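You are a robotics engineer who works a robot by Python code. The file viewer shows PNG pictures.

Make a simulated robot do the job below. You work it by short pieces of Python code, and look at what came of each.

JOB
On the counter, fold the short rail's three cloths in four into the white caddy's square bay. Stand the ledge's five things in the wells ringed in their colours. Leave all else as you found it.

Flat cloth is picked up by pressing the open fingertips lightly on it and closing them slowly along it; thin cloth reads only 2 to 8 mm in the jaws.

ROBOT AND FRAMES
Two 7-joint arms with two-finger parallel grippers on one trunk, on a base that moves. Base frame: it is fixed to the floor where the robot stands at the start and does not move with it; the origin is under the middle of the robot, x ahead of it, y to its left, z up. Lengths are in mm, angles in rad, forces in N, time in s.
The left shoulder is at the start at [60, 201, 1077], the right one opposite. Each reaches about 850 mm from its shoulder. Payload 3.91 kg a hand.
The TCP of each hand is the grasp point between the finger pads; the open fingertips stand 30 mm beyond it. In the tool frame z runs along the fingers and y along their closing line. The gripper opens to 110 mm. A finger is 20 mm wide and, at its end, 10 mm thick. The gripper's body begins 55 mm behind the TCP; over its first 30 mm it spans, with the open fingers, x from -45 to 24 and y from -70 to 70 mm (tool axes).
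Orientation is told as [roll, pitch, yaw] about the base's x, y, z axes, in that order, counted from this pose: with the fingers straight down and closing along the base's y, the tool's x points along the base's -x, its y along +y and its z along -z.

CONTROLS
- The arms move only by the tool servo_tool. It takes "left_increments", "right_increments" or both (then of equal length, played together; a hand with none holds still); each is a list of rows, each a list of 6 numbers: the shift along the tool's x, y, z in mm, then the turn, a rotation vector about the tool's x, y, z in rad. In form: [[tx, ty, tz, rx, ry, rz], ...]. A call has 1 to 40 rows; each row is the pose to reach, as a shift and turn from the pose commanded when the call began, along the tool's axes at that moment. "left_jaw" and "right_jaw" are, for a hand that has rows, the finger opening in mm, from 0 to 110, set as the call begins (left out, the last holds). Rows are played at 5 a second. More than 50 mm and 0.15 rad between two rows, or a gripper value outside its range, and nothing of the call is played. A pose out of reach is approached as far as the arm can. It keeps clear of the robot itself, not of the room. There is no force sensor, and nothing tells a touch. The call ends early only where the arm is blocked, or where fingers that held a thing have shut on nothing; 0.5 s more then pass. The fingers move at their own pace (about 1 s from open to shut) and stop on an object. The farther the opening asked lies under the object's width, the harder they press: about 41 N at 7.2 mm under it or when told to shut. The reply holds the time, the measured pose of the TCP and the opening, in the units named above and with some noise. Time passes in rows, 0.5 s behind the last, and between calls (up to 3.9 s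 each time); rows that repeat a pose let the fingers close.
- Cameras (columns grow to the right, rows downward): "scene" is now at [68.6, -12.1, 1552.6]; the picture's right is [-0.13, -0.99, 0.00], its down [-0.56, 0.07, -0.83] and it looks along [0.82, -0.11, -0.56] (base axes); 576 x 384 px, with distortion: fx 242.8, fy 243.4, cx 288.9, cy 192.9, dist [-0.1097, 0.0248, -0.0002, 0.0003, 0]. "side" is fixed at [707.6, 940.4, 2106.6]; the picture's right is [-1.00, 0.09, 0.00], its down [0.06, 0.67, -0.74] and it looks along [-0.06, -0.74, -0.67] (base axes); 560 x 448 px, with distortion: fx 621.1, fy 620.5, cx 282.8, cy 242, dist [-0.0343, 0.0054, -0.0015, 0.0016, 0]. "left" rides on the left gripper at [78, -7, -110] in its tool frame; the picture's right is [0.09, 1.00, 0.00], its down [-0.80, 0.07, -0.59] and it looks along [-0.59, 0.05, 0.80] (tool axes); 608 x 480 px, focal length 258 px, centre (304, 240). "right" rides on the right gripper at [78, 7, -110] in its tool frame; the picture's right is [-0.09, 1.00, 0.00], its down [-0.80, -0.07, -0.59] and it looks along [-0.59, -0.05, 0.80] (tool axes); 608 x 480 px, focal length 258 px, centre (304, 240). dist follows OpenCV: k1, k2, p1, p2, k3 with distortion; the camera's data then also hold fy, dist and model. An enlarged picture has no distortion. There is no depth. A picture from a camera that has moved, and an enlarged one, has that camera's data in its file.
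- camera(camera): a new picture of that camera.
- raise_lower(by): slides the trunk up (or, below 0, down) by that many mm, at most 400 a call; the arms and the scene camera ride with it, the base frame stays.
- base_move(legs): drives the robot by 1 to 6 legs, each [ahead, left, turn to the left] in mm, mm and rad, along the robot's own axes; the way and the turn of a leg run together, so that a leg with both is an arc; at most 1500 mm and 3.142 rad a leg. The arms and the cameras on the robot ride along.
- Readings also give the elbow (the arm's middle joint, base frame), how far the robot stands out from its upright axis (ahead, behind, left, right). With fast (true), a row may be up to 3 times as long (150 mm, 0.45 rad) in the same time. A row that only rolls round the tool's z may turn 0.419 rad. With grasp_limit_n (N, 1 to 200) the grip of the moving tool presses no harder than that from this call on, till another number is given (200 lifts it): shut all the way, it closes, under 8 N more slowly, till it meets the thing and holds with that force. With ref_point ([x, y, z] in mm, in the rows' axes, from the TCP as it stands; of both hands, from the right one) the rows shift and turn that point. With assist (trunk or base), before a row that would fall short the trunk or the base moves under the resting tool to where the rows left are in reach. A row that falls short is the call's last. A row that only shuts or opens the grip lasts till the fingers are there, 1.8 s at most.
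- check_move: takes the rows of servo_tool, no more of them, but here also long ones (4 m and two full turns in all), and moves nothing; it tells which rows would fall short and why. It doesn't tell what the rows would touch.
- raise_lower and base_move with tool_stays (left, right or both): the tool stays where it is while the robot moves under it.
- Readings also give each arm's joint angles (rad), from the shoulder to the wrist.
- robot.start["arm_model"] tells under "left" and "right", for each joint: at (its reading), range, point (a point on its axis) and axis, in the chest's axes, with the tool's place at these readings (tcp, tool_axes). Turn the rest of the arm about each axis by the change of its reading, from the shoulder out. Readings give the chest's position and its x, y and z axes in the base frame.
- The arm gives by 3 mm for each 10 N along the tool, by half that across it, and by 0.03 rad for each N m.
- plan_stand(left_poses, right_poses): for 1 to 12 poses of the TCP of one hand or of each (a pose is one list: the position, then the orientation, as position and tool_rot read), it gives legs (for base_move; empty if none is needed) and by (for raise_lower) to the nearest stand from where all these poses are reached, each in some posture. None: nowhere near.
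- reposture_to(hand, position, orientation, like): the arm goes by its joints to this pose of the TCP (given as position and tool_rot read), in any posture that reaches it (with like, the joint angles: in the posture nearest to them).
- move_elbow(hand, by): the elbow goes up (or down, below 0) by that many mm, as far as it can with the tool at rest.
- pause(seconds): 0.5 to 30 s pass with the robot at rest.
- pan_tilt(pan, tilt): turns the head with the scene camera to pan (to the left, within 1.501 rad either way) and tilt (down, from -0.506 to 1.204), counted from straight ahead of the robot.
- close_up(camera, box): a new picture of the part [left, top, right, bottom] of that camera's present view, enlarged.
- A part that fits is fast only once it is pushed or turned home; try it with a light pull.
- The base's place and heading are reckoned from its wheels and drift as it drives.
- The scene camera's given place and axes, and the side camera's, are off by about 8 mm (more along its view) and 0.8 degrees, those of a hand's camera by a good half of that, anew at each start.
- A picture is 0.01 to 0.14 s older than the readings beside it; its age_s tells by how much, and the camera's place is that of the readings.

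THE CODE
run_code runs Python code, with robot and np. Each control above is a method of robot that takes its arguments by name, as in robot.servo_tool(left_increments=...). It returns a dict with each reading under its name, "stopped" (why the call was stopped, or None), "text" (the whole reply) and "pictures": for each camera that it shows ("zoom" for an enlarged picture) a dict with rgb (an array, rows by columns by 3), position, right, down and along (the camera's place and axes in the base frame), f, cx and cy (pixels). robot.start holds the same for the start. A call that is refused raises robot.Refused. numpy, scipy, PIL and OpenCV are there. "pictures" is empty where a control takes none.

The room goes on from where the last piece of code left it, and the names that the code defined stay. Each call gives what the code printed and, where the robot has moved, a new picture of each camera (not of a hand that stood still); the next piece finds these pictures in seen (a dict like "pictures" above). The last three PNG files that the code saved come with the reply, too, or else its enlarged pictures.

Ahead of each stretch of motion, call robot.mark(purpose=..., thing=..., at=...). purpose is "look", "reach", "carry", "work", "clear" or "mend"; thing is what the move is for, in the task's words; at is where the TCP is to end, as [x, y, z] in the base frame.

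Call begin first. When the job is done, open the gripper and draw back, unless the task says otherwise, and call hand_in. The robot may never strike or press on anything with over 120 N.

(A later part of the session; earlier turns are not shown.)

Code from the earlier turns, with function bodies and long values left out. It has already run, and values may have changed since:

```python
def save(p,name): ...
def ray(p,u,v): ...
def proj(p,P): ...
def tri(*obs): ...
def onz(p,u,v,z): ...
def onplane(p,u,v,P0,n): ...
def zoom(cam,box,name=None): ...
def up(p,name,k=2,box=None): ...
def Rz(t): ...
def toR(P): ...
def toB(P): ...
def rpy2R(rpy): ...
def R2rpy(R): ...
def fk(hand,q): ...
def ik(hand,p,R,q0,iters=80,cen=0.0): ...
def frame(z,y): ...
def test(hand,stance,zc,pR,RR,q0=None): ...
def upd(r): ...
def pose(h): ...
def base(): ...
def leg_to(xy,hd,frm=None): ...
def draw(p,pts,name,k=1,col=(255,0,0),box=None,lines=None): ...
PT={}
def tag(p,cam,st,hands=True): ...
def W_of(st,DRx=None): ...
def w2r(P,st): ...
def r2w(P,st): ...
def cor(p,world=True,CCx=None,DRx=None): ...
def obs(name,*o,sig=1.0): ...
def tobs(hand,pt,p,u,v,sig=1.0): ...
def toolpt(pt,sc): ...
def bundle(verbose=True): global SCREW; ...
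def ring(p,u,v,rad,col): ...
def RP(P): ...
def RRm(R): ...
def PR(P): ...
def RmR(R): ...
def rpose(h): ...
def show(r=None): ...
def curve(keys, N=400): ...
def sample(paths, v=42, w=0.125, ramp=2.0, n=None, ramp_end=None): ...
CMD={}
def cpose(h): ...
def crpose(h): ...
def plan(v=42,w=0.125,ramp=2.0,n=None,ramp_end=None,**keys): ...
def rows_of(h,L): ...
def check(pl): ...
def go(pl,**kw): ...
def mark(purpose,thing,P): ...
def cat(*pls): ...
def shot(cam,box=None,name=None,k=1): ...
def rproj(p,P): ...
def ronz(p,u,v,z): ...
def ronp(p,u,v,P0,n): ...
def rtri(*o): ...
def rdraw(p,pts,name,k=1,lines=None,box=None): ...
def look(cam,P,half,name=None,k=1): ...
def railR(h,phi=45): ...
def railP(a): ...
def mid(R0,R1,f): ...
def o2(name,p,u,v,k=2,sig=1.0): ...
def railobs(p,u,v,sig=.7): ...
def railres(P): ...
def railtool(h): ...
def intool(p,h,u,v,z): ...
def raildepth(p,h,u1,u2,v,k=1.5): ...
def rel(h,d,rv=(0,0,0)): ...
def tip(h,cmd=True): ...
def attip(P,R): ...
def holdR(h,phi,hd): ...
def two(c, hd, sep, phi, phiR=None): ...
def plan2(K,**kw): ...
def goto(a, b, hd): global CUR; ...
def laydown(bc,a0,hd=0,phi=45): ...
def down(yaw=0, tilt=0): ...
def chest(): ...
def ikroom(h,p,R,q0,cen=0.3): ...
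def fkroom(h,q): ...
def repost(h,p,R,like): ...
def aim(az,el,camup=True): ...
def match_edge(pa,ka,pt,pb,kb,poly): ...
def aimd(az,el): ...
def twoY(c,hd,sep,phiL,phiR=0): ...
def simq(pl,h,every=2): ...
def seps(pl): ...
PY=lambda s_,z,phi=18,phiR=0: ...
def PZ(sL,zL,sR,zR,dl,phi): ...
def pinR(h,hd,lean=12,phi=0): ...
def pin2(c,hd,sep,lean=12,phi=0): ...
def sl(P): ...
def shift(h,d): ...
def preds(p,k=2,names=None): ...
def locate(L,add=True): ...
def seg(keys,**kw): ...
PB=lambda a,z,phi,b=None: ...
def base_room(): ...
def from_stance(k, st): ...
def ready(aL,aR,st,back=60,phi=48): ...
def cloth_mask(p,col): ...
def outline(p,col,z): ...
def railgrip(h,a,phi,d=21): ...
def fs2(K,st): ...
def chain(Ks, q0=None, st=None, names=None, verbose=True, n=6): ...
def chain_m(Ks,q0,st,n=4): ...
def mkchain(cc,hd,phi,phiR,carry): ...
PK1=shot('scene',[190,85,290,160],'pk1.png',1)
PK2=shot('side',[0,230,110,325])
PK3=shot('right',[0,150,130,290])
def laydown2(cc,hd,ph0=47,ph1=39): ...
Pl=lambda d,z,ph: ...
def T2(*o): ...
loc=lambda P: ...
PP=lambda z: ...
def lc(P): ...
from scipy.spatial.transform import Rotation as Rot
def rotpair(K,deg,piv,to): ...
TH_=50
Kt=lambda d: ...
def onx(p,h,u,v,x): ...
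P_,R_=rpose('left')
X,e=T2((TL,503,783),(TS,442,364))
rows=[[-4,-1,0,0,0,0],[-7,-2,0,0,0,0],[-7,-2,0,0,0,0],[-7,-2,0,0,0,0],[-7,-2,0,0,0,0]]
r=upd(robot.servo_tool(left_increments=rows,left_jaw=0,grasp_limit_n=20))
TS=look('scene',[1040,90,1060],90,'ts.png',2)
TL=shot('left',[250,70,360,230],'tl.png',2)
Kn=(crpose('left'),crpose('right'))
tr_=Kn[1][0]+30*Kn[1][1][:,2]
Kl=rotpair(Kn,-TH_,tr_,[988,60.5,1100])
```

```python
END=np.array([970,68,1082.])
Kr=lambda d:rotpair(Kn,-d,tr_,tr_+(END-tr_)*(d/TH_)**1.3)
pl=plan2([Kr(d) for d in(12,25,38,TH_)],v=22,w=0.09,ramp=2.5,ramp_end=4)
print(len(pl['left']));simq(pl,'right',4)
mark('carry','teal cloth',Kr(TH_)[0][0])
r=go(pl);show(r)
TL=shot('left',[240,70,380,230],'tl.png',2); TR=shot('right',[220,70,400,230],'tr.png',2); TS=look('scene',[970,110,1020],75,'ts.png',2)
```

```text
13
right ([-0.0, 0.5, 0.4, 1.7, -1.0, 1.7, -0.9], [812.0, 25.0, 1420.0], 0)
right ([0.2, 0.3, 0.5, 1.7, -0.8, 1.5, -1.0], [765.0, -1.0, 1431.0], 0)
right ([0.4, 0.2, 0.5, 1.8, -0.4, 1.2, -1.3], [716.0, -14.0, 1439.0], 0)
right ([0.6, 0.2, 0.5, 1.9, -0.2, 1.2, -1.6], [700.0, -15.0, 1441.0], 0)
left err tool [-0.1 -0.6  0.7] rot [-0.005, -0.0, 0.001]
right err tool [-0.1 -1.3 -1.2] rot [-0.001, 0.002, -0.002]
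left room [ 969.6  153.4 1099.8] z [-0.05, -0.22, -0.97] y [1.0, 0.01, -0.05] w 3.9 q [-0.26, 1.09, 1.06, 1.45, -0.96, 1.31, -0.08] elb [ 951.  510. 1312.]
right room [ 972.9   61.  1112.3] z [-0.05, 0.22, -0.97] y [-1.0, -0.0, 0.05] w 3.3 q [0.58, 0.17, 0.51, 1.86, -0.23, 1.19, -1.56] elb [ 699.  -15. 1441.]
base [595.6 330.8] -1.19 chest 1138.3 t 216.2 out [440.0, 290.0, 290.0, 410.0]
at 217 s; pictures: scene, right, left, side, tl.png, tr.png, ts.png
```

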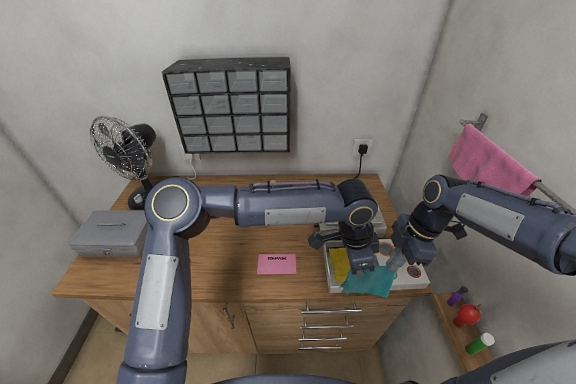

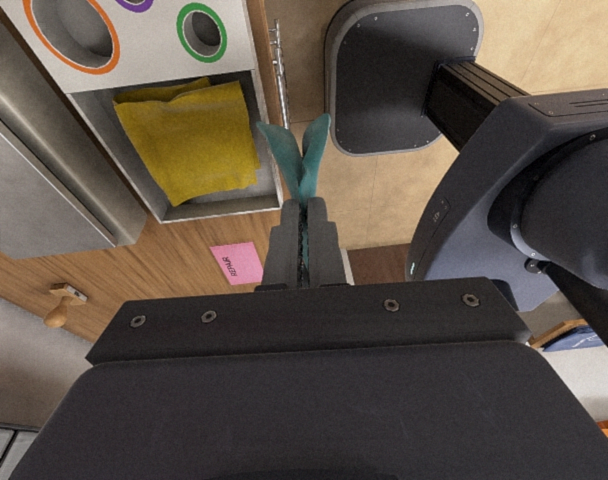

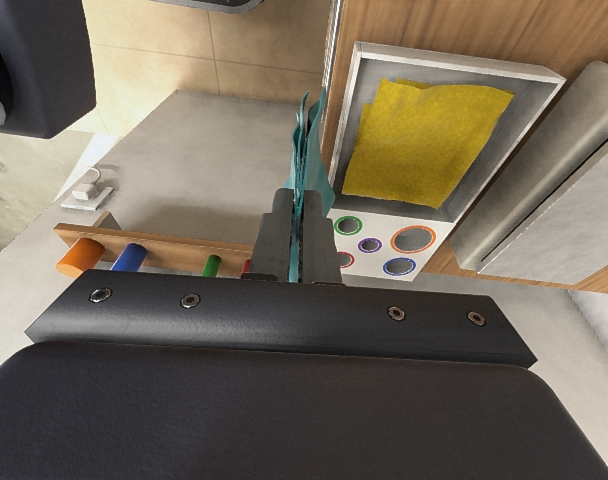

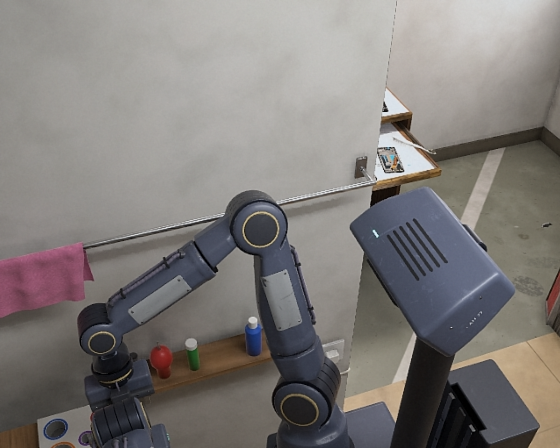

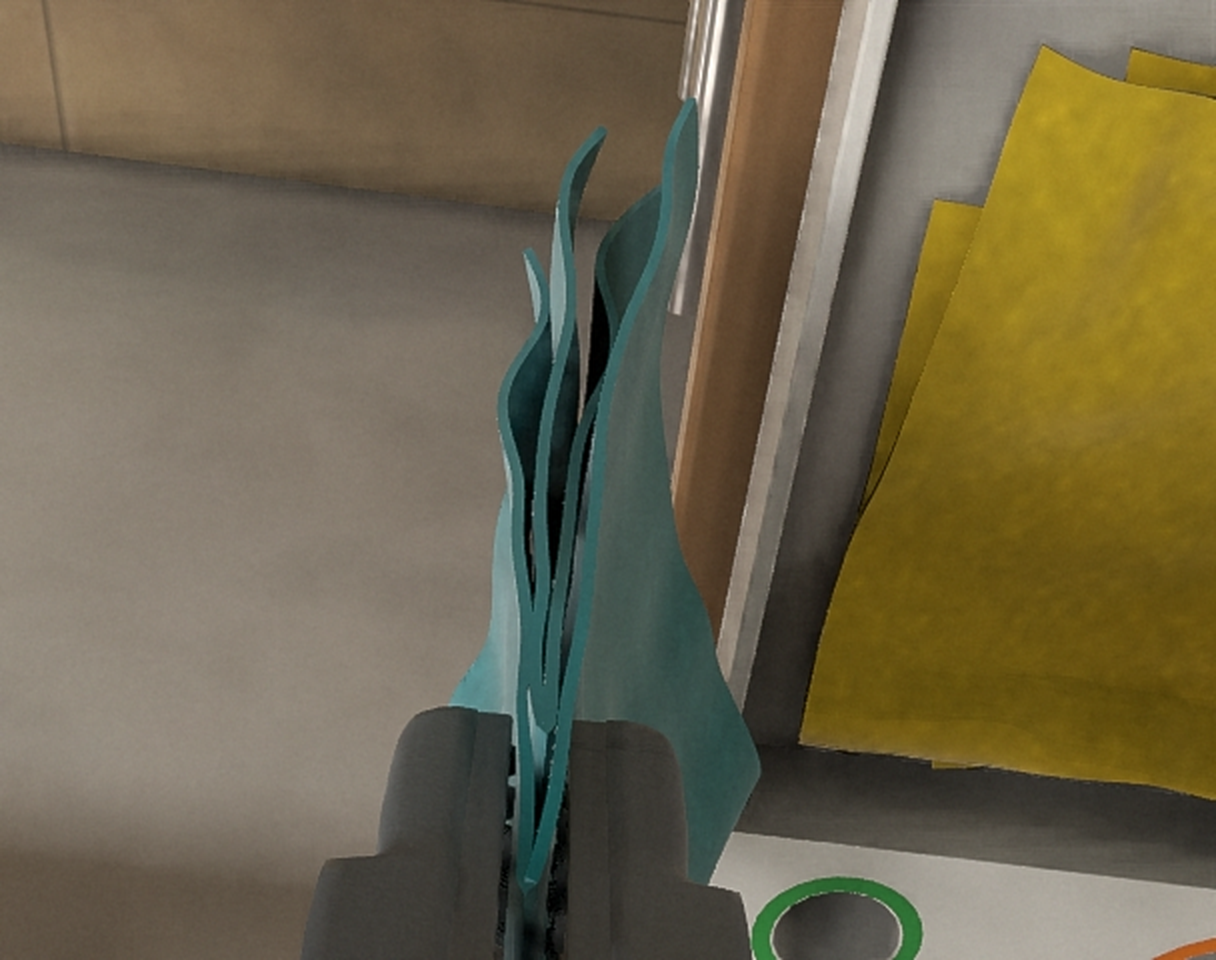

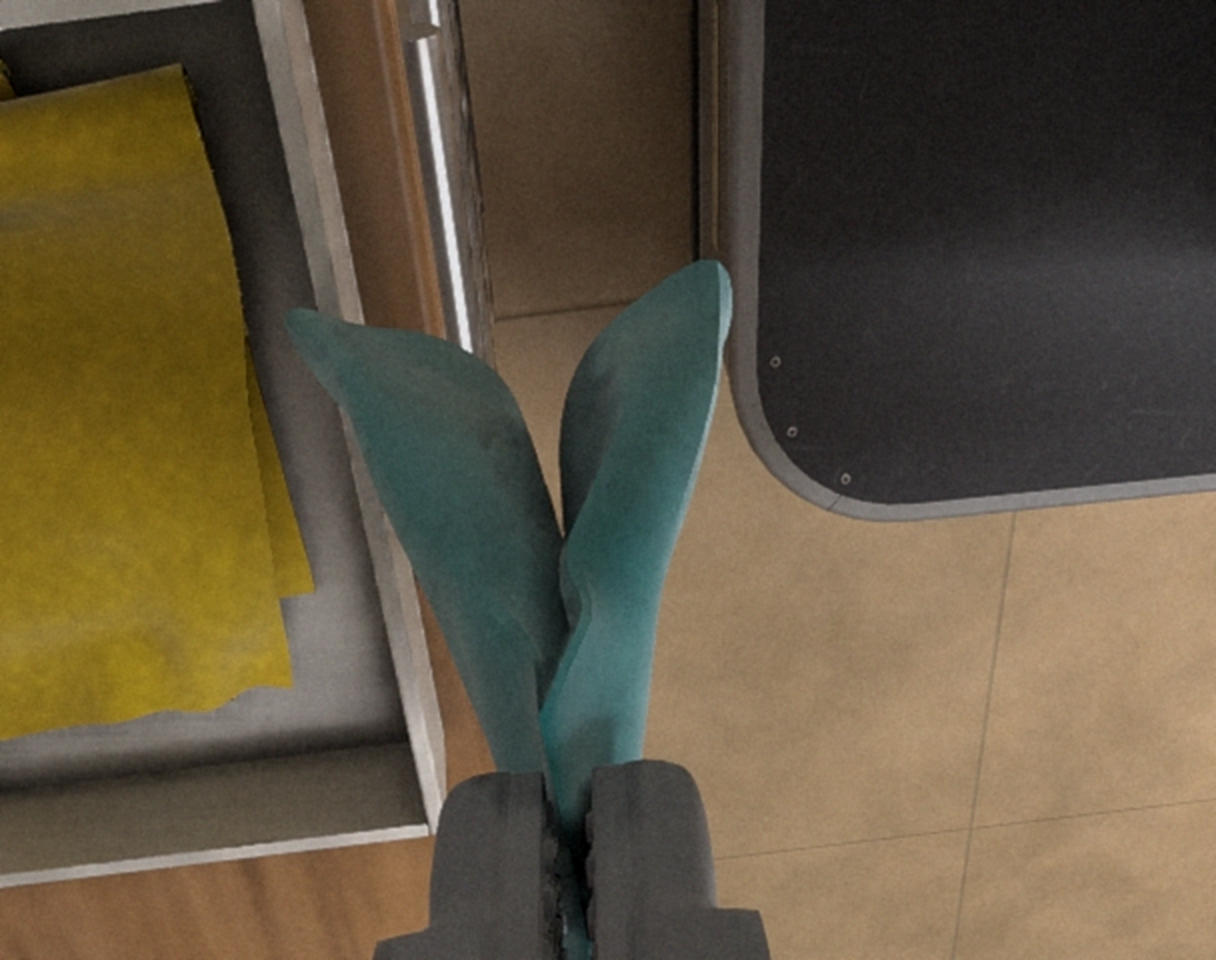

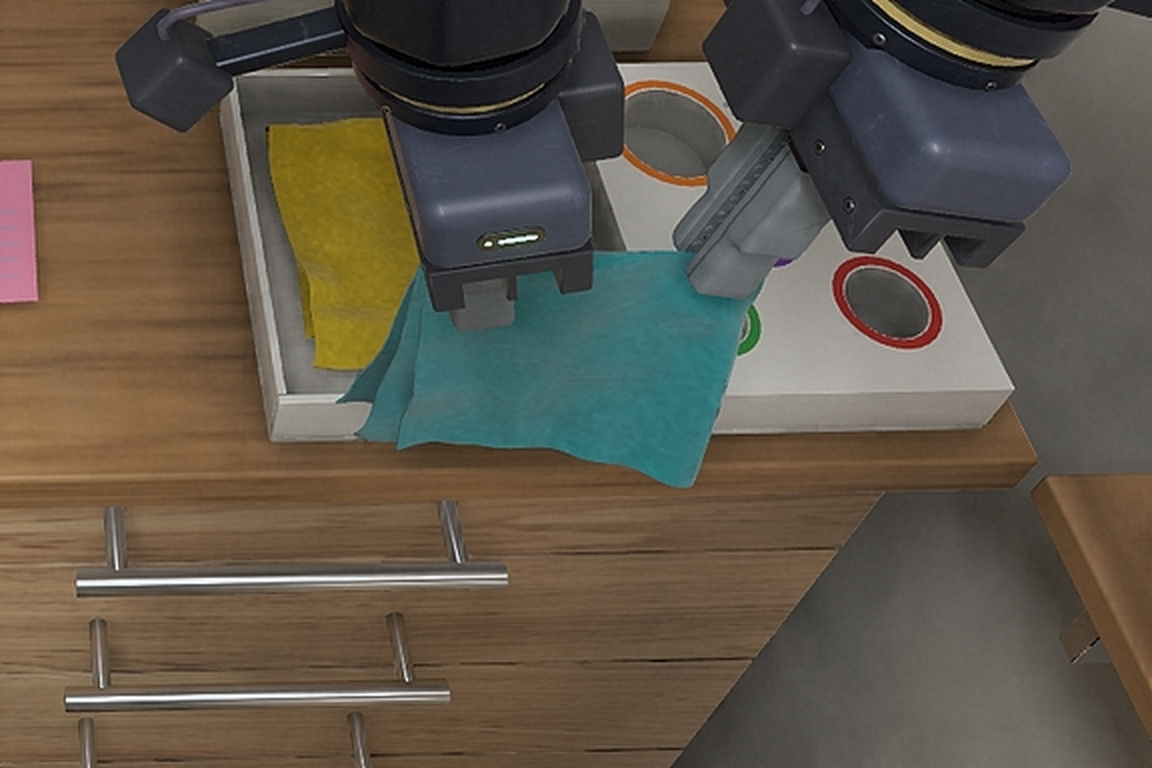

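```python
print('out near',T2((TL,528,250),(TS,398,449)))
print('in near',T2((TL,602,129),(TS,356,435)))
print('out far',T2((TL,692,98),(TS,337,402)))
print('fold near',T2((TR,727,285),(TS,692,486)))
print('fold far',T2((TR,286,320),(TL,760,775)))
print('in far',[ronz(TL,660/2,187/2,z).round().tolist() for z in(975,965,955)])
print(tip('left',False),tip('right',False))
```

```text
out near (array([957.8, 161.4, 980.6]), [0.6, 0.6])
in near (array([965.5, 175.2, 976.3]), [0.7, 0.7])
out far (array([975.9, 181.6, 982. ]), [0.5, 0.5])
fold near (array([941. ,  56.5, 983.2]), [0.8, 0.8])
fold far (array([1006.2,   64.1,  960.8]), [0.0, 0.0])
in far [[974.0, 168.0, 975.0], [974.0, 164.0, 965.0], [974.0, 161.0, 955.0]]
[ 968.2  146.7 1070.6] [ 971.3   67.7 1083.1]
at 217 s; pictures: none, as the robot has not moved
```

```python
Kc=(crpose('left'),crpose('right'));pv=Kc[1][0]+30*Kc[1][1][:,2]
def Ky(a,b,z,dphi):
    Rr=Rot.from_rotvec(np.radians(dphi)*np.array([0,1.,0])).as_matrix()
    return tuple((np.array([a,b,z])+Rr@(p-pv),Rr@R) for p,R in Kc)
print(Ky(1126,63,942,12)[1][1][:,2],PB(1130,930,-15)[1][1][:,2])
K=[Ky(958,65,1050,2),Ky(966,63,1031,3),Ky(1015,63,1024,5),Ky(1078,63,980,9),Ky(1126,63,942,12)]
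pl=plan2(K,v=20,ramp=2.5,ramp_end=4)
print(len(pl['left']));simq(pl,'right',3);simq(pl,'left',6);check(pl)
```

```text
[-0.3  0.2 -0.9] [-0.3  0.2 -0.9]
16
right ([0.6, 0.2, 0.5, 1.9, -0.2, 1.2, -1.6], [701.0, -17.0, 1439.0], 0)
right ([0.6, 0.3, 0.5, 1.9, -0.3, 1.1, -1.5], [729.0, -33.0, 1425.0], 0)
right ([0.5, 0.5, 0.5, 1.7, -0.4, 1.2, -1.5], [787.0, -48.0, 1394.0], 0)
right ([0.4, 0.7, 0.4, 1.5, -0.4, 1.2, -1.4], [841.0, -51.0, 1355.0], 0)
right ([0.4, 0.9, 0.4, 1.3, -0.4, 1.3, -1.4], [888.0, -43.0, 1311.0], 0)
right ([0.4, 0.9, 0.4, 1.2, -0.5, 1.4, -1.5], [905.0, -37.0, 1292.0], 0)
left ([-0.2, 1.1, 1.1, 1.4, -1.0, 1.3, -0.1], [953.0, 509.0, 1310.0], 0)
left ([-0.2, 1.3, 1.0, 1.3, -1.0, 1.3, -0.3], [976.0, 495.0, 1257.0], 0)
left ([-0.3, 1.5, 1.0, 0.8, -1.0, 1.5, -0.6], [986.0, 451.0, 1188.0], 0)
left ([-0.3, 1.6, 1.0, 0.6, -0.9, 1.5, -0.7], [983.0, 434.0, 1174.0], 0)
16 rows: every row is in reach
at 217 s; pictures: scene, side
```

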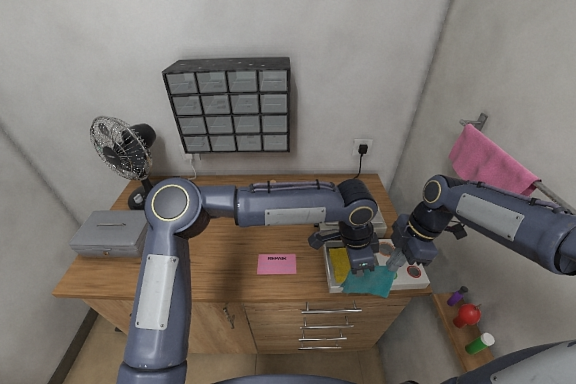

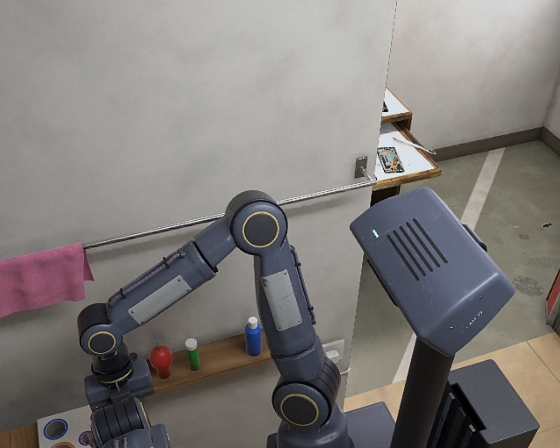

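```python
mark('carry','teal cloth',K[-1][0][0])
r=go(pl);show(r)
TL=shot('left',[100,60,420,280],'tl.png',2); TR=shot('right',[220,60,540,280],'tr.png',2); TS=look('scene',[1085,110,925],110,'ts.png',2)
```

```text
left err tool [-0.8  0.6 -0. ] rot [-0.009, -0.001, 0.0]
right err tool [-0.1 -1.  -1.3] rot [0.003, 0.002, -0.004]
left room [1130.6  147.8  960.1] z [-0.24, -0.22, -0.94] y [0.97, 0.01, -0.25] w 3.9 q [-0.29, 1.56, 0.96, 0.64, -0.95, 1.48, -0.66] elb [ 984.  438. 1177.]
right room [1134.8   56.   971.2] z [-0.25, 0.22, -0.94] y [-0.97, -0.0, 0.25] w 3.3 q [0.36, 0.93, 0.37, 1.16, -0.44, 1.36, -1.47] elb [ 903.  -34. 1297.]
base [595.6 330.8] -1.19 chest 1139.1 t 220.4 out [650.0, 290.0, 290.0, 440.0]
at 220 s; pictures: scene, right, left, side, tl.png, tr.png, ts.png
```

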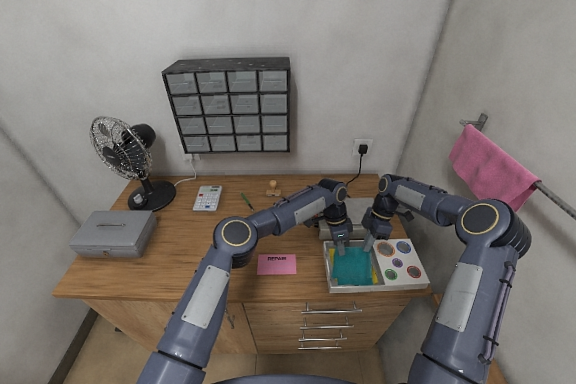

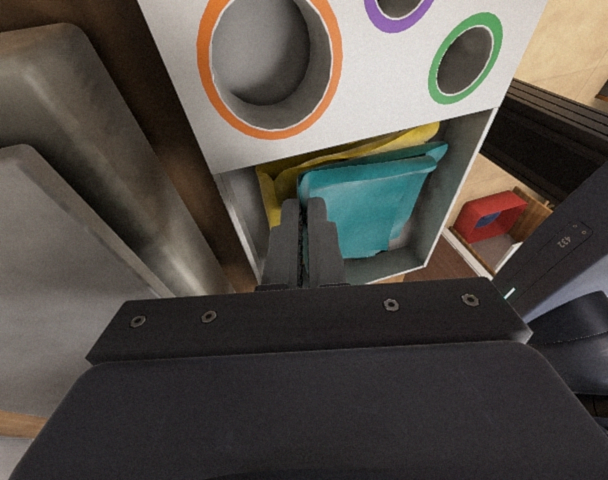

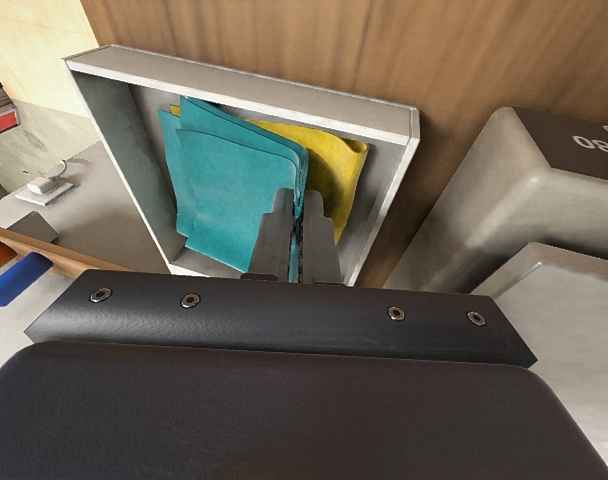

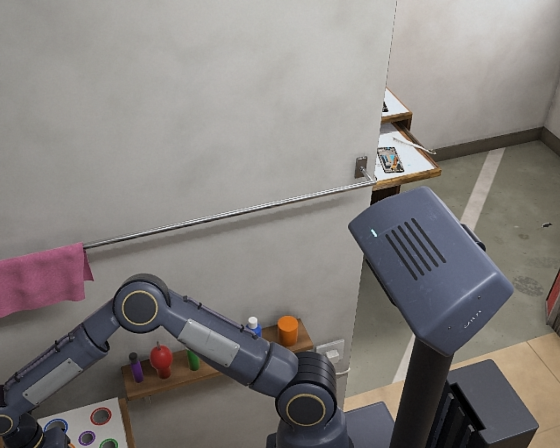

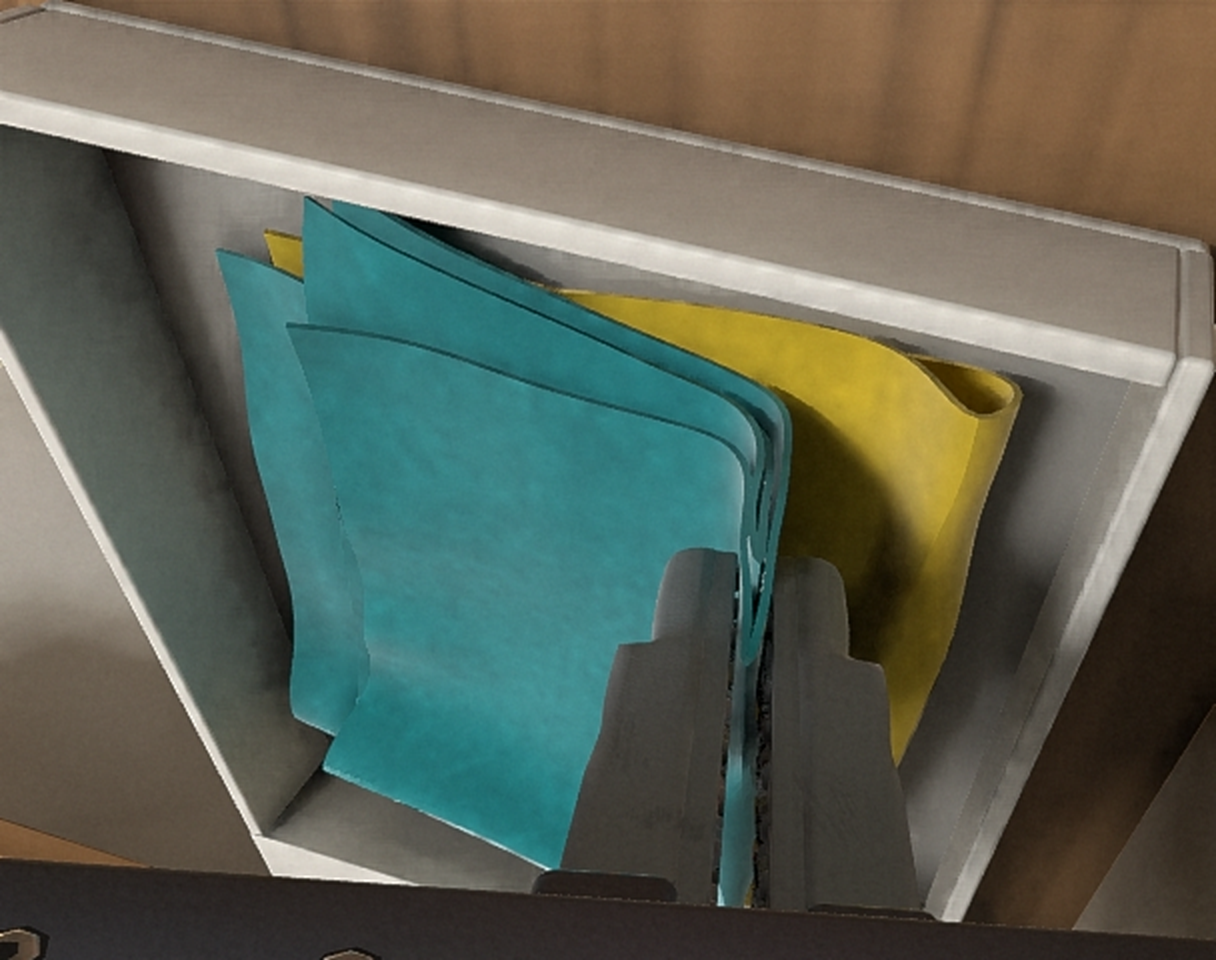

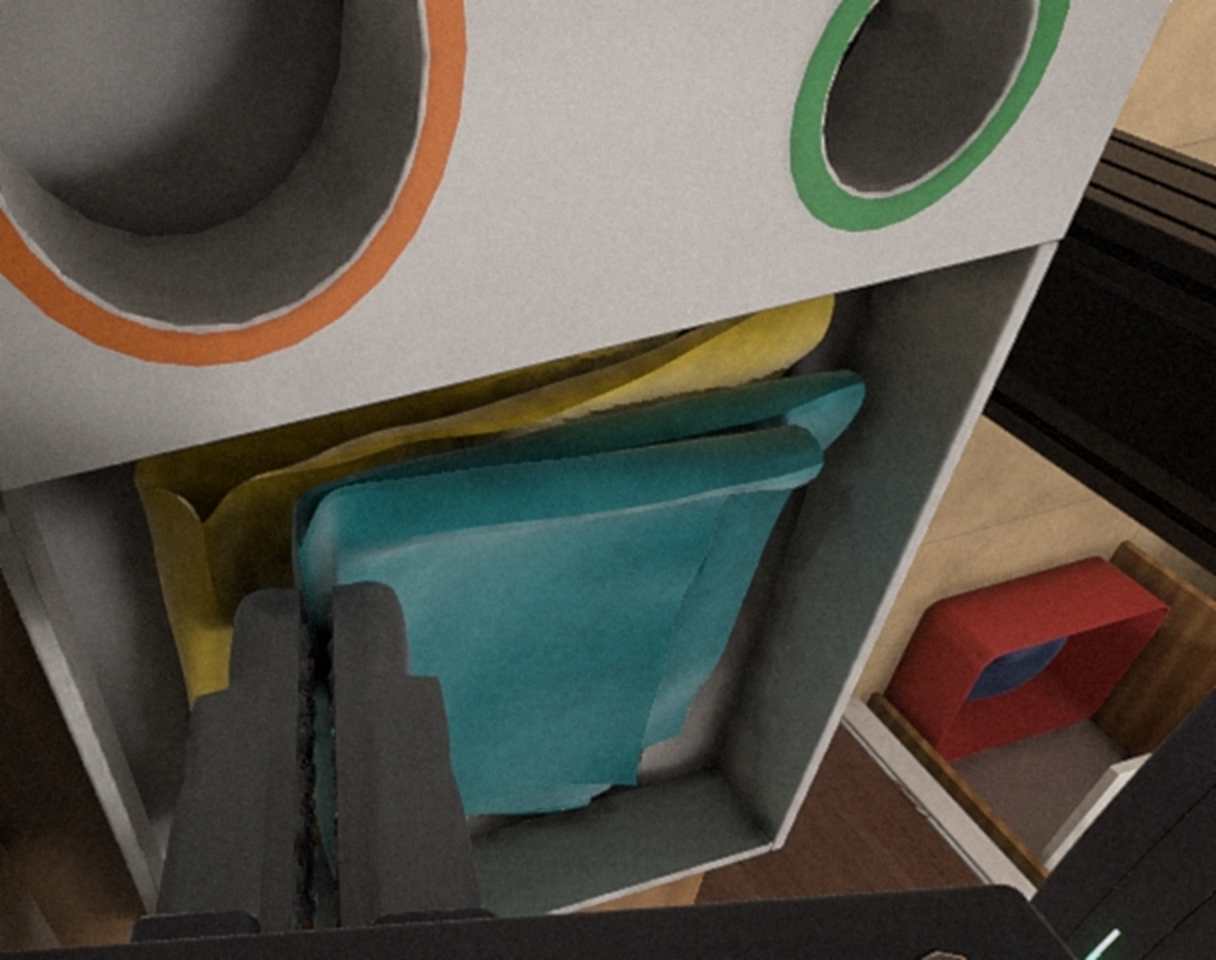

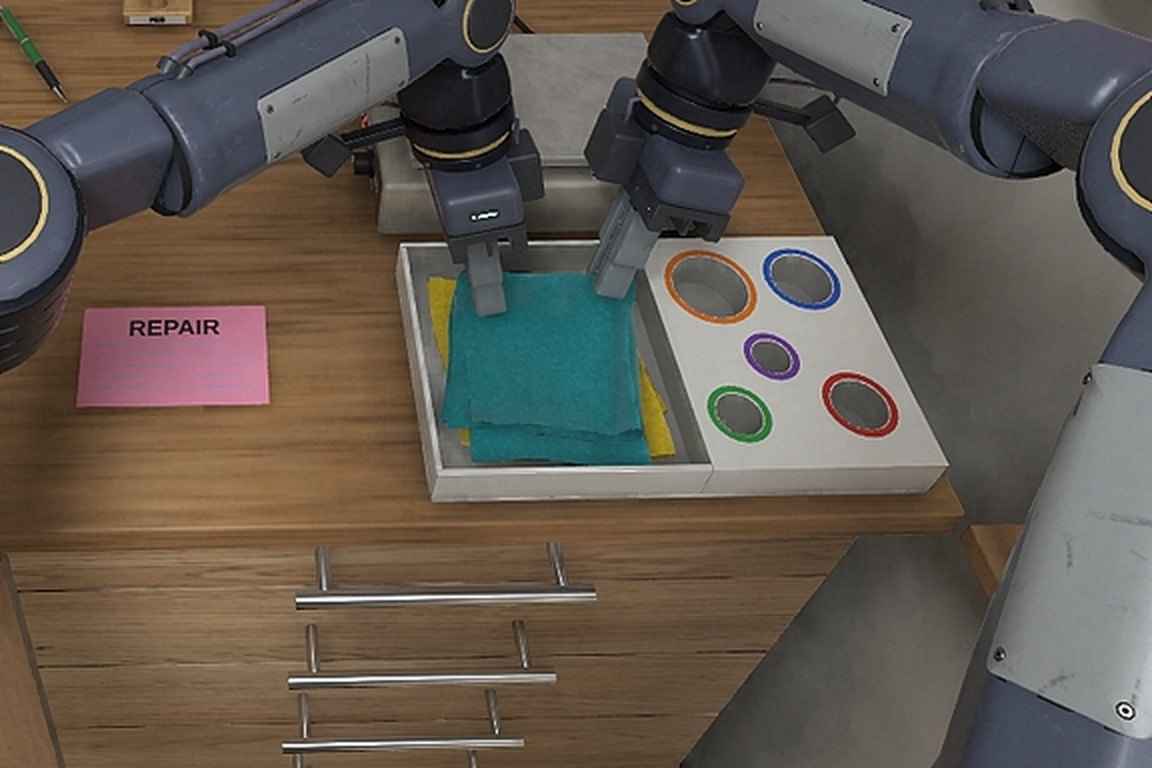

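```python
hold={h:[crpose(h)]*2 for h in('left','right')}
K=[Ky(1134,63,955,12),Ky(1144,63,978,12),Ky(1140,63,1020,9)]
pl=cat(hold,plan2(K,v=16,ramp=2,ramp_end=2))
print(len(pl['left']))
mark('clear','teal cloth',K[-1][0][0])
r=go(pl,left_jaw=20,right_jaw=20);show(r)
TL=shot('left',[130,60,400,280],'tl.png',2); TR=shot('right',[220,60,490,280],'tr.png',2); TS=look('scene',[1085,110,925],110,'ts.png',2)
```

```text
10
left err tool [-0.2  0.3 -0.1] rot [-0.003, -0.001, -0.002]
right err tool [-0.5 -0.8 -1.3] rot [-0.002, 0.006, -0.002]
left room [1143.4  148.5 1038.3] z [-0.2, -0.22, -0.95] y [0.98, 0.01, -0.21] w 19.8 q [-0.37, 1.46, 0.96, 0.53, -0.92, 1.6, -0.68] elb [ 973.  427. 1215.]
right room [1147.2   56.5 1049.8] z [-0.2, 0.22, -0.95] y [-0.98, -0.0, 0.21] w 20.4 q [0.33, 0.83, 0.42, 1.09, -0.44, 1.5, -1.45] elb [ 886.  -29. 1325.]
base [595.6 330.8] -1.19 chest 1138.2 t 223.2 out [650.0, 290.0, 290.0, 430.0]
at 223 s; pictures: scene, right, left, side, tl.png, tr.png, ts.png
```

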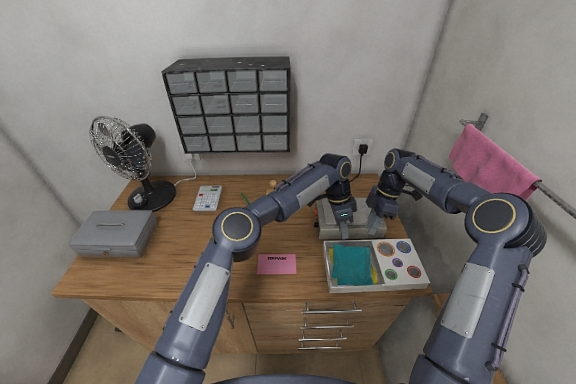

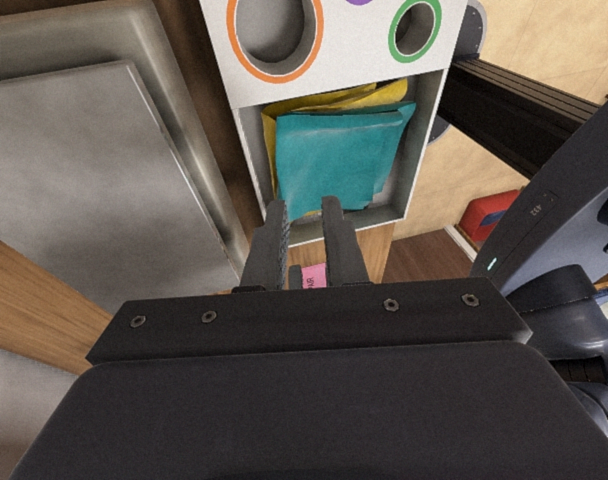

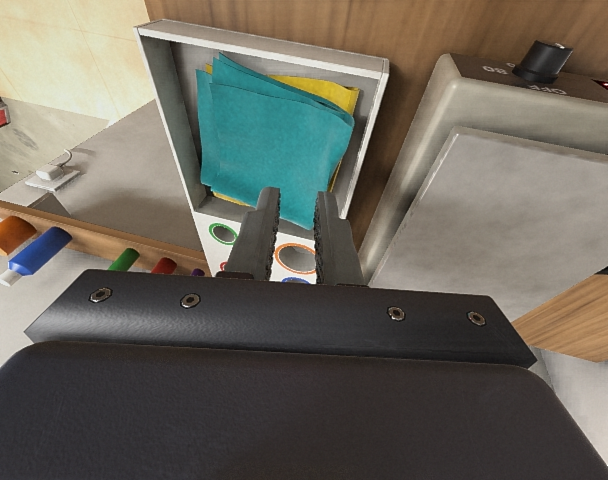

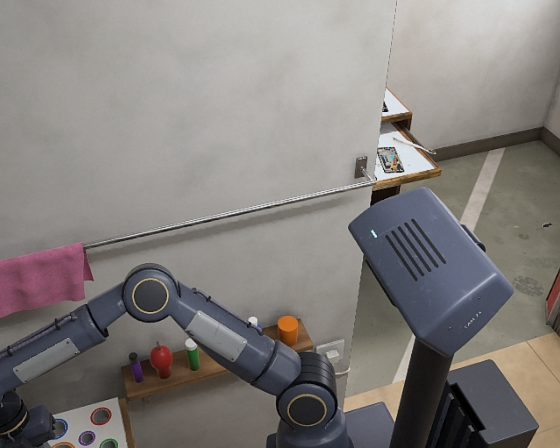

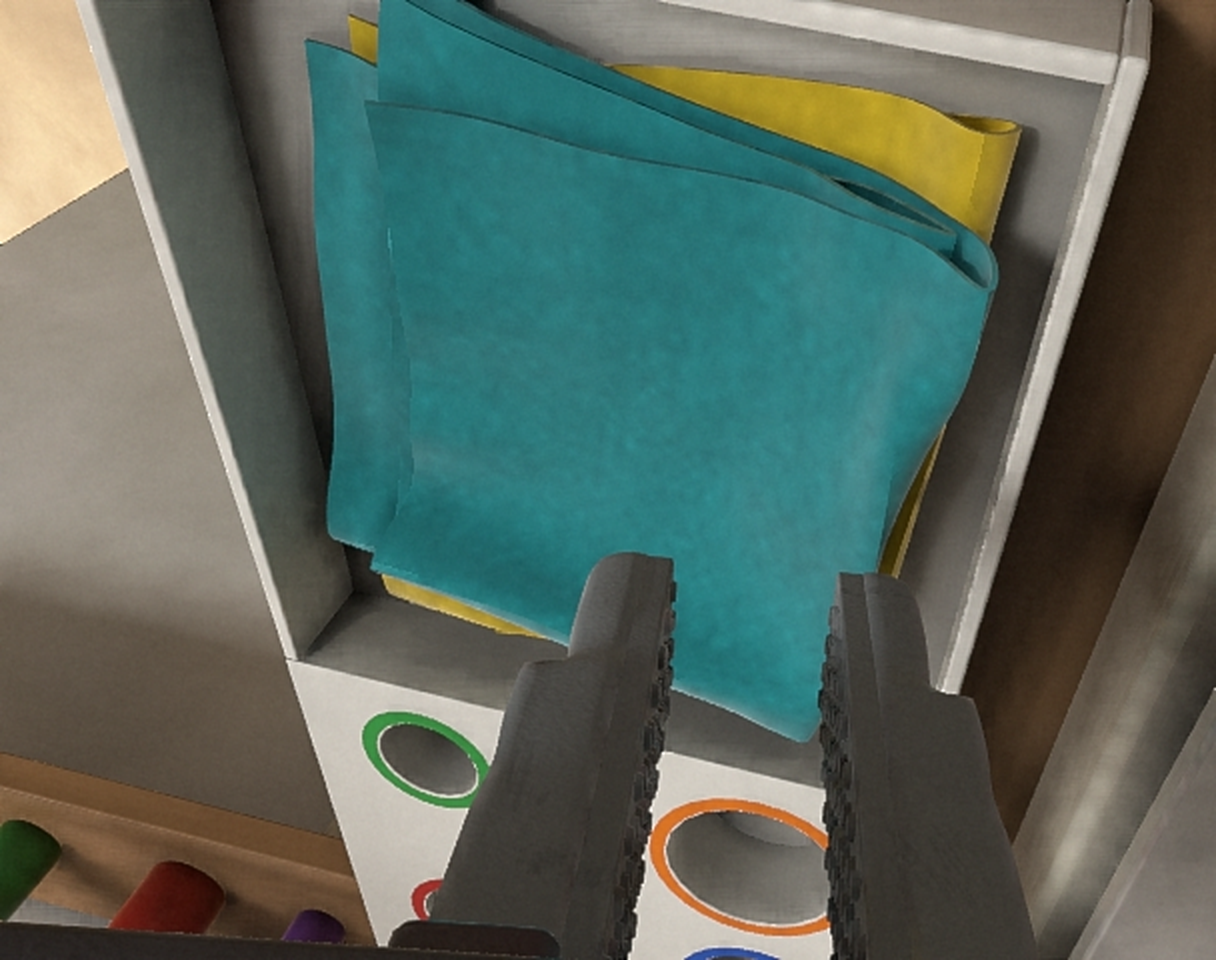

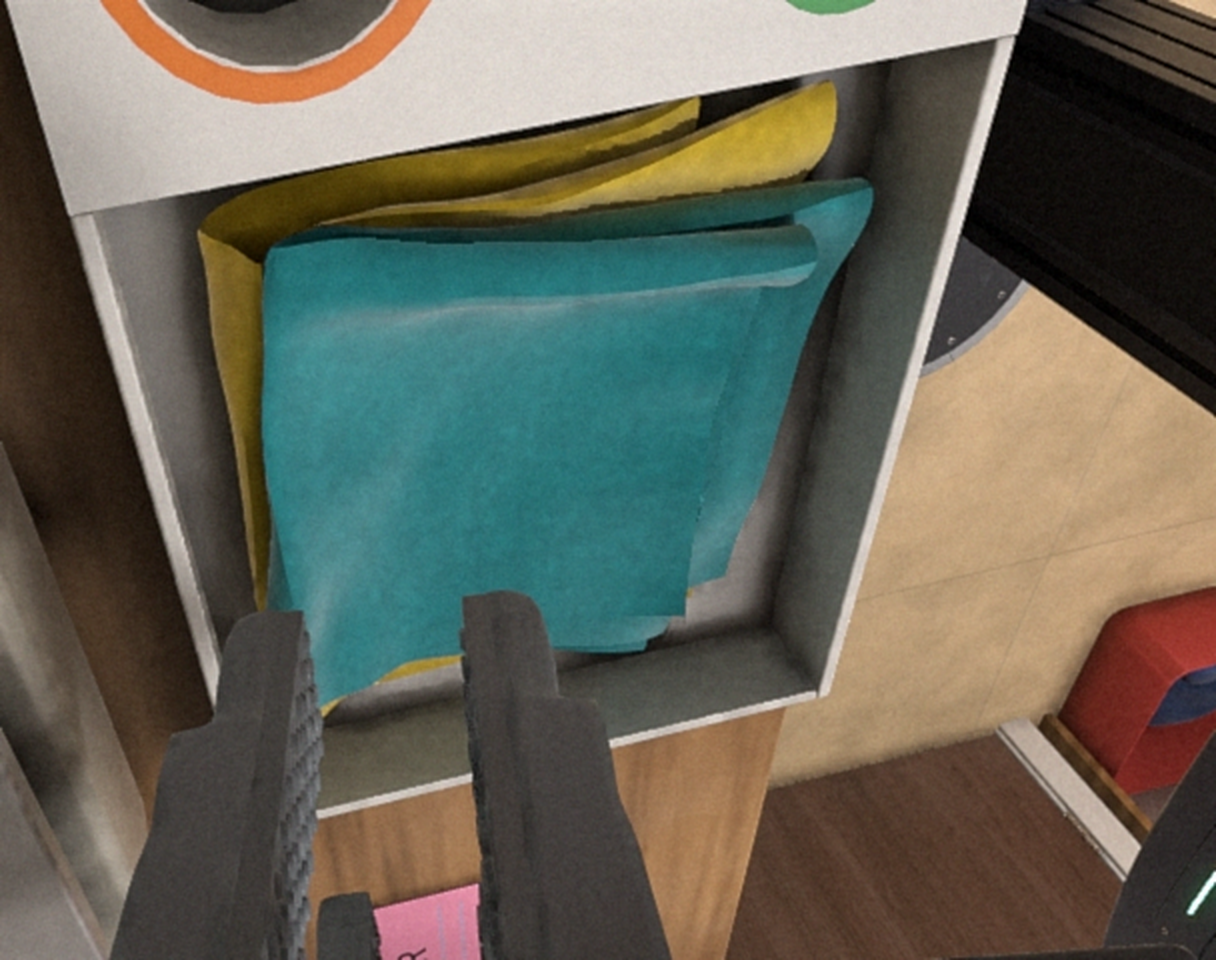

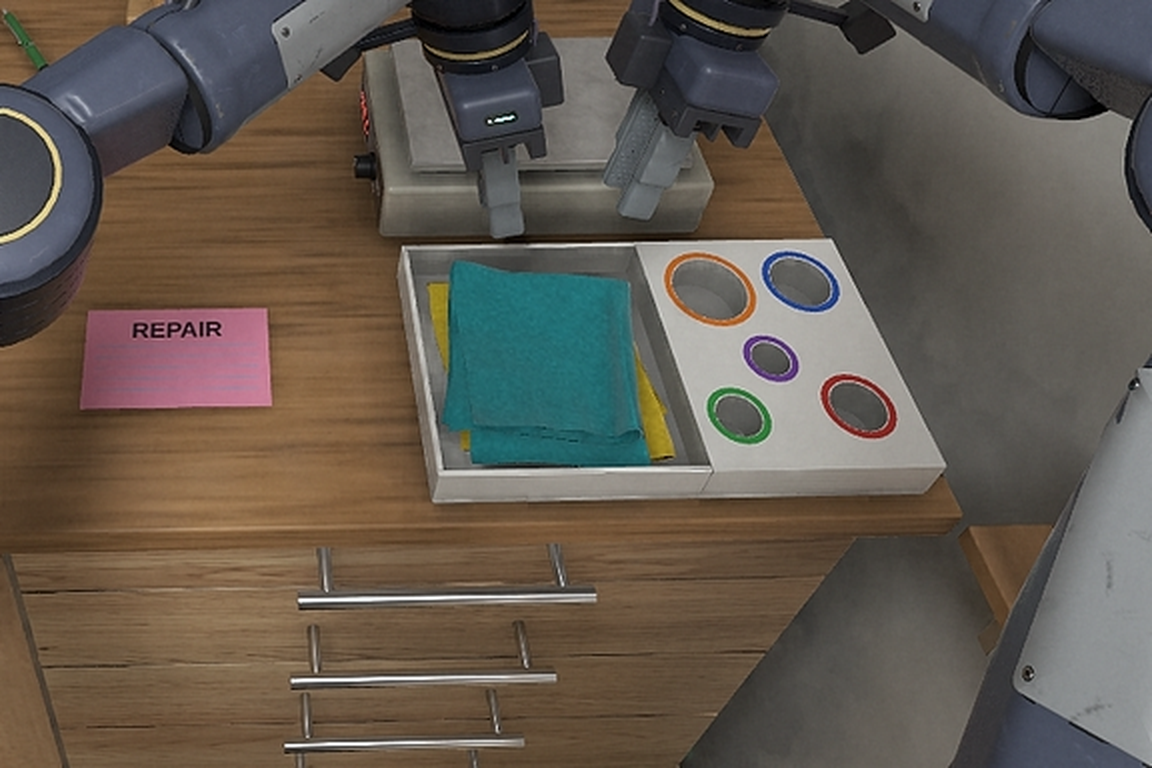

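```python
print('out near',T2((TL,366,102),(TR,685,614),(TS,470,428)))
print('in far',T2((TL,306,41),(TR,726,575),(TS,472,462)))
print('in near',ronz(TS,443/2,427/2,912))
print('apex L',T2((TL,988,288),(TS,456,262)))
print('centre',T2((TL,808,740),(TR,266,262),(TS,629,282)))
print('fold near',T2((TL,372,570),(TR,815,265),(TS,643,433)))
print('fold far',T2((TL,330,535),(TR,872,195),(TS,650,462)))
PK4=shot('scene',[440,105,550,225],'pk4.png',2);up(PK2,'pk2.png',2);up(PK1,'pk1.png',2)
```

```text
out near (array([1040.9,  164.6,  918.7]), [2.7, 0.6, 2.6])
in far (array([1023.4,  165.9,  906.2]), [0.8, 0.3, 0.9])
in near [1044.4  182.7  912. ]
apex L (array([1156.5,  159. ,  935. ]), [0.1, 0.1])
centre (array([1140.1,   41.9,  933.1]), [0.3, 1.5, 1.3])
fold near (array([1029.4,   63.5,  931.7]), [1.0, 2.2, 2.0])
fold far (array([1013.3,   59.5,  920.6]), [1.0, 0.8, 0.7])
at 223 s; pictures: pk4.png, pk2.png, pk1.png
```

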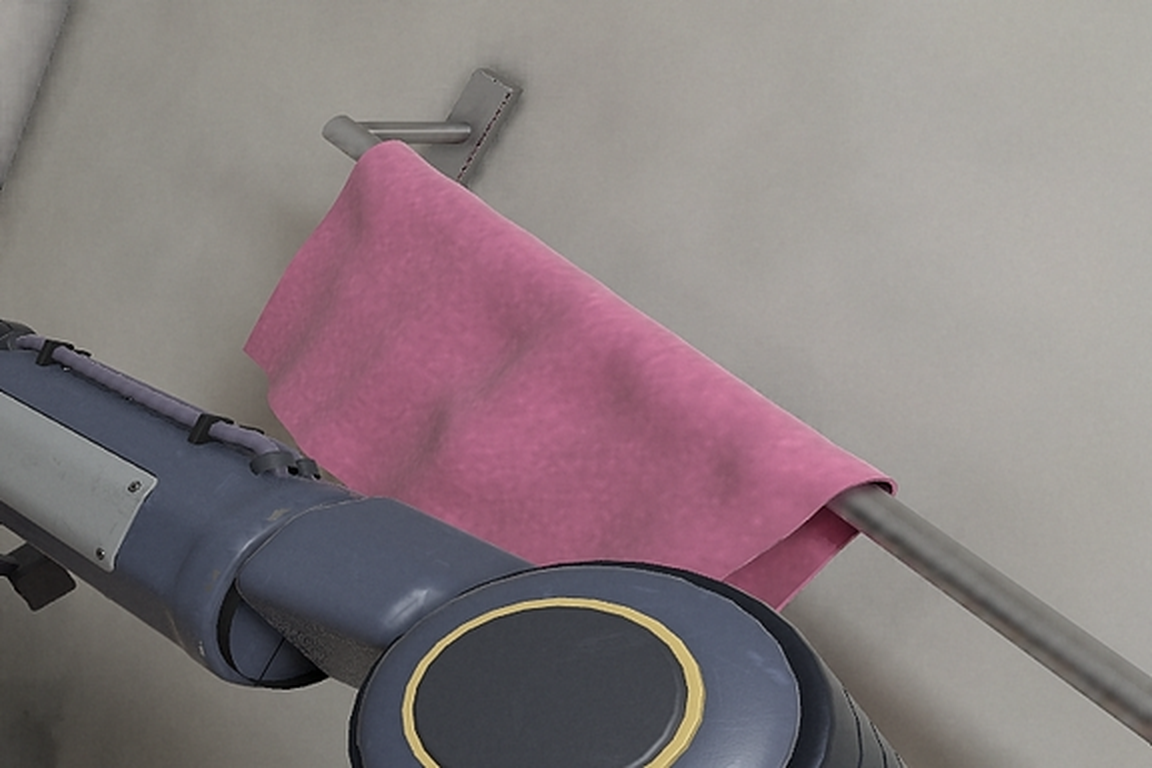

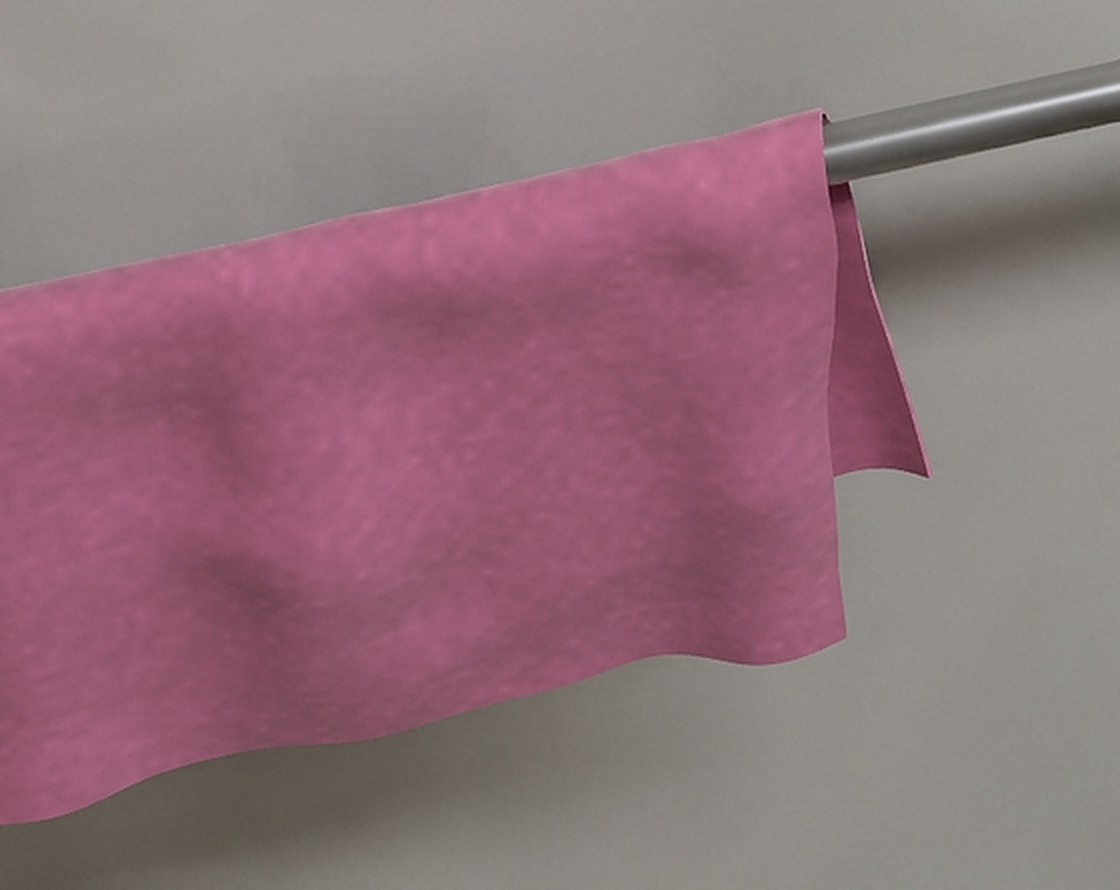

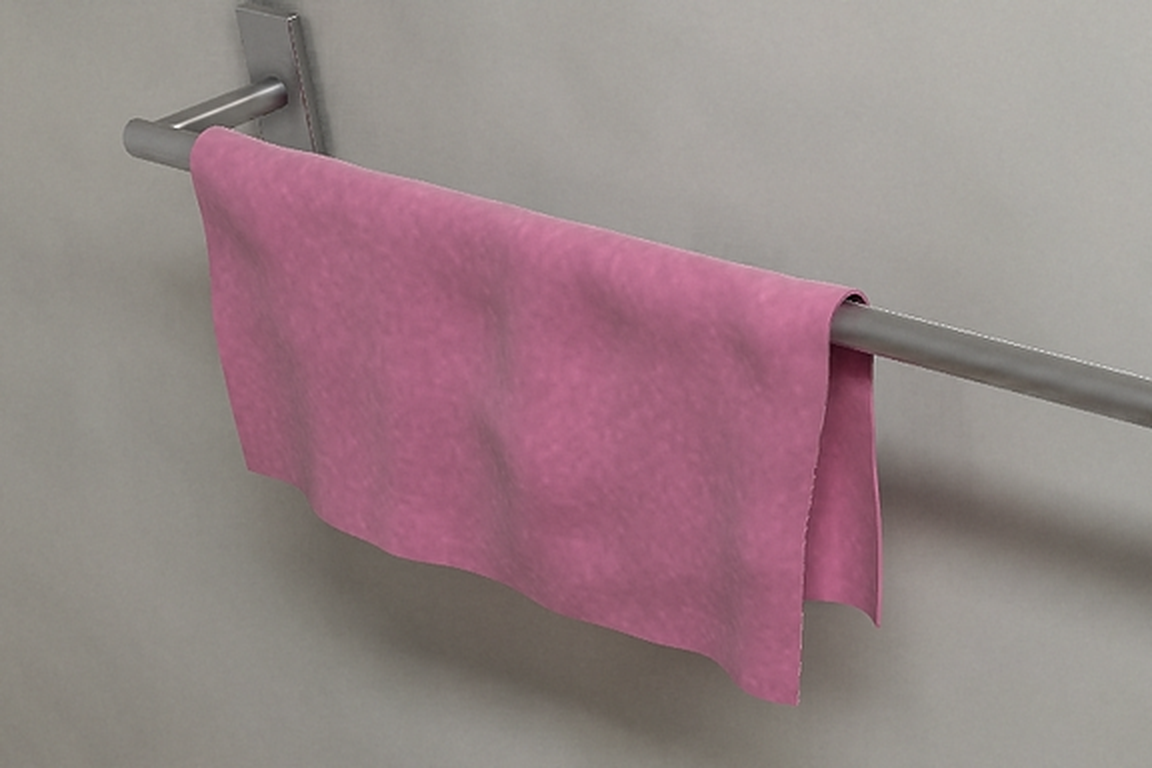

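```python
print('front far',T2((PK1,248,470),(PK4,244,350)))
print('front near',T2((PK1,798,705),(PK2,845,637)))
print('back near',T2((PK1,880,628),(PK2,930,477)))
print('top near',T2((PK1,850,290),(PK2,822,108),(PK4,882,478)))
print('top far',T2((PK1,212,127),(PK4,392,140)))
print('far on rail',ronp(PK1,191/2,165/2,railP(1200)+[0,8,0],np.array([0,1.,0])),ronp(PK4,357/2,160/2,railP(1200)+[0,8,0],np.array([0,1.,0])))
print('post',T2((PK1,275,90),(PK4,468,132)))
```

```text
front far (array([1264.1, -183.2, 1215. ]), [0.0, 0.0])
front near (array([1007.3, -159.3, 1213.1]), [0.1, 0.1])
back near (array([ 982.8, -170.6, 1241.8]), [0.2, 0.2])
top near (array([ 983.5, -165.8, 1348. ]), [0.5, 1.2, 1.1])
top far (array([1294.6, -226.6, 1316. ]), [0.7, 0.7])
far on rail [1223.1 -156.2 1338.6] [1226.6 -156.2 1337.1]
post (array([1234.3, -205.3, 1345.9]), [0.6, 0.6])
at 223 s; pictures: none, as the robot has not moved
```

```python
for b in(-150,-157,-164): print(b,ronp(PK1,248/2,470/2,np.array([0,b,0.]),np.array([0,1.,0])),ronp(PK4,244/2,350/2,np.array([0,b,0.]),np.array([0,1.,0])))
print('post',ronp(PK1,275/2,90/2,np.array([0,-217,0.]),np.array([0,1.,0])))
up(PK3,'pk3.png',2)
print({k:toR(v).round().tolist() for k,v in PT.items() if 'pink' in k or 'rail' in k})
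```

```text
-150 [1223.  -150.  1239.8] [1224.9 -150.  1240.2]
-157 [1231.7 -157.  1234.6] [1233.2 -157.  1234.9]
-164 [1240.4 -164.  1229.3] [1241.5 -164.  1229.6]
post [1247.9 -217.  1339.7]
{'pink_back_near': [984.0, -169.0, 1241.0], 'pink_front_near': [1008.0, -156.0, 1213.0], 'rail_end': [397.0, -165.0, 1339.0], 'rail_far': [1259.0, -164.0, 1339.0]}
at 223 s; pictures: pk3.png
```

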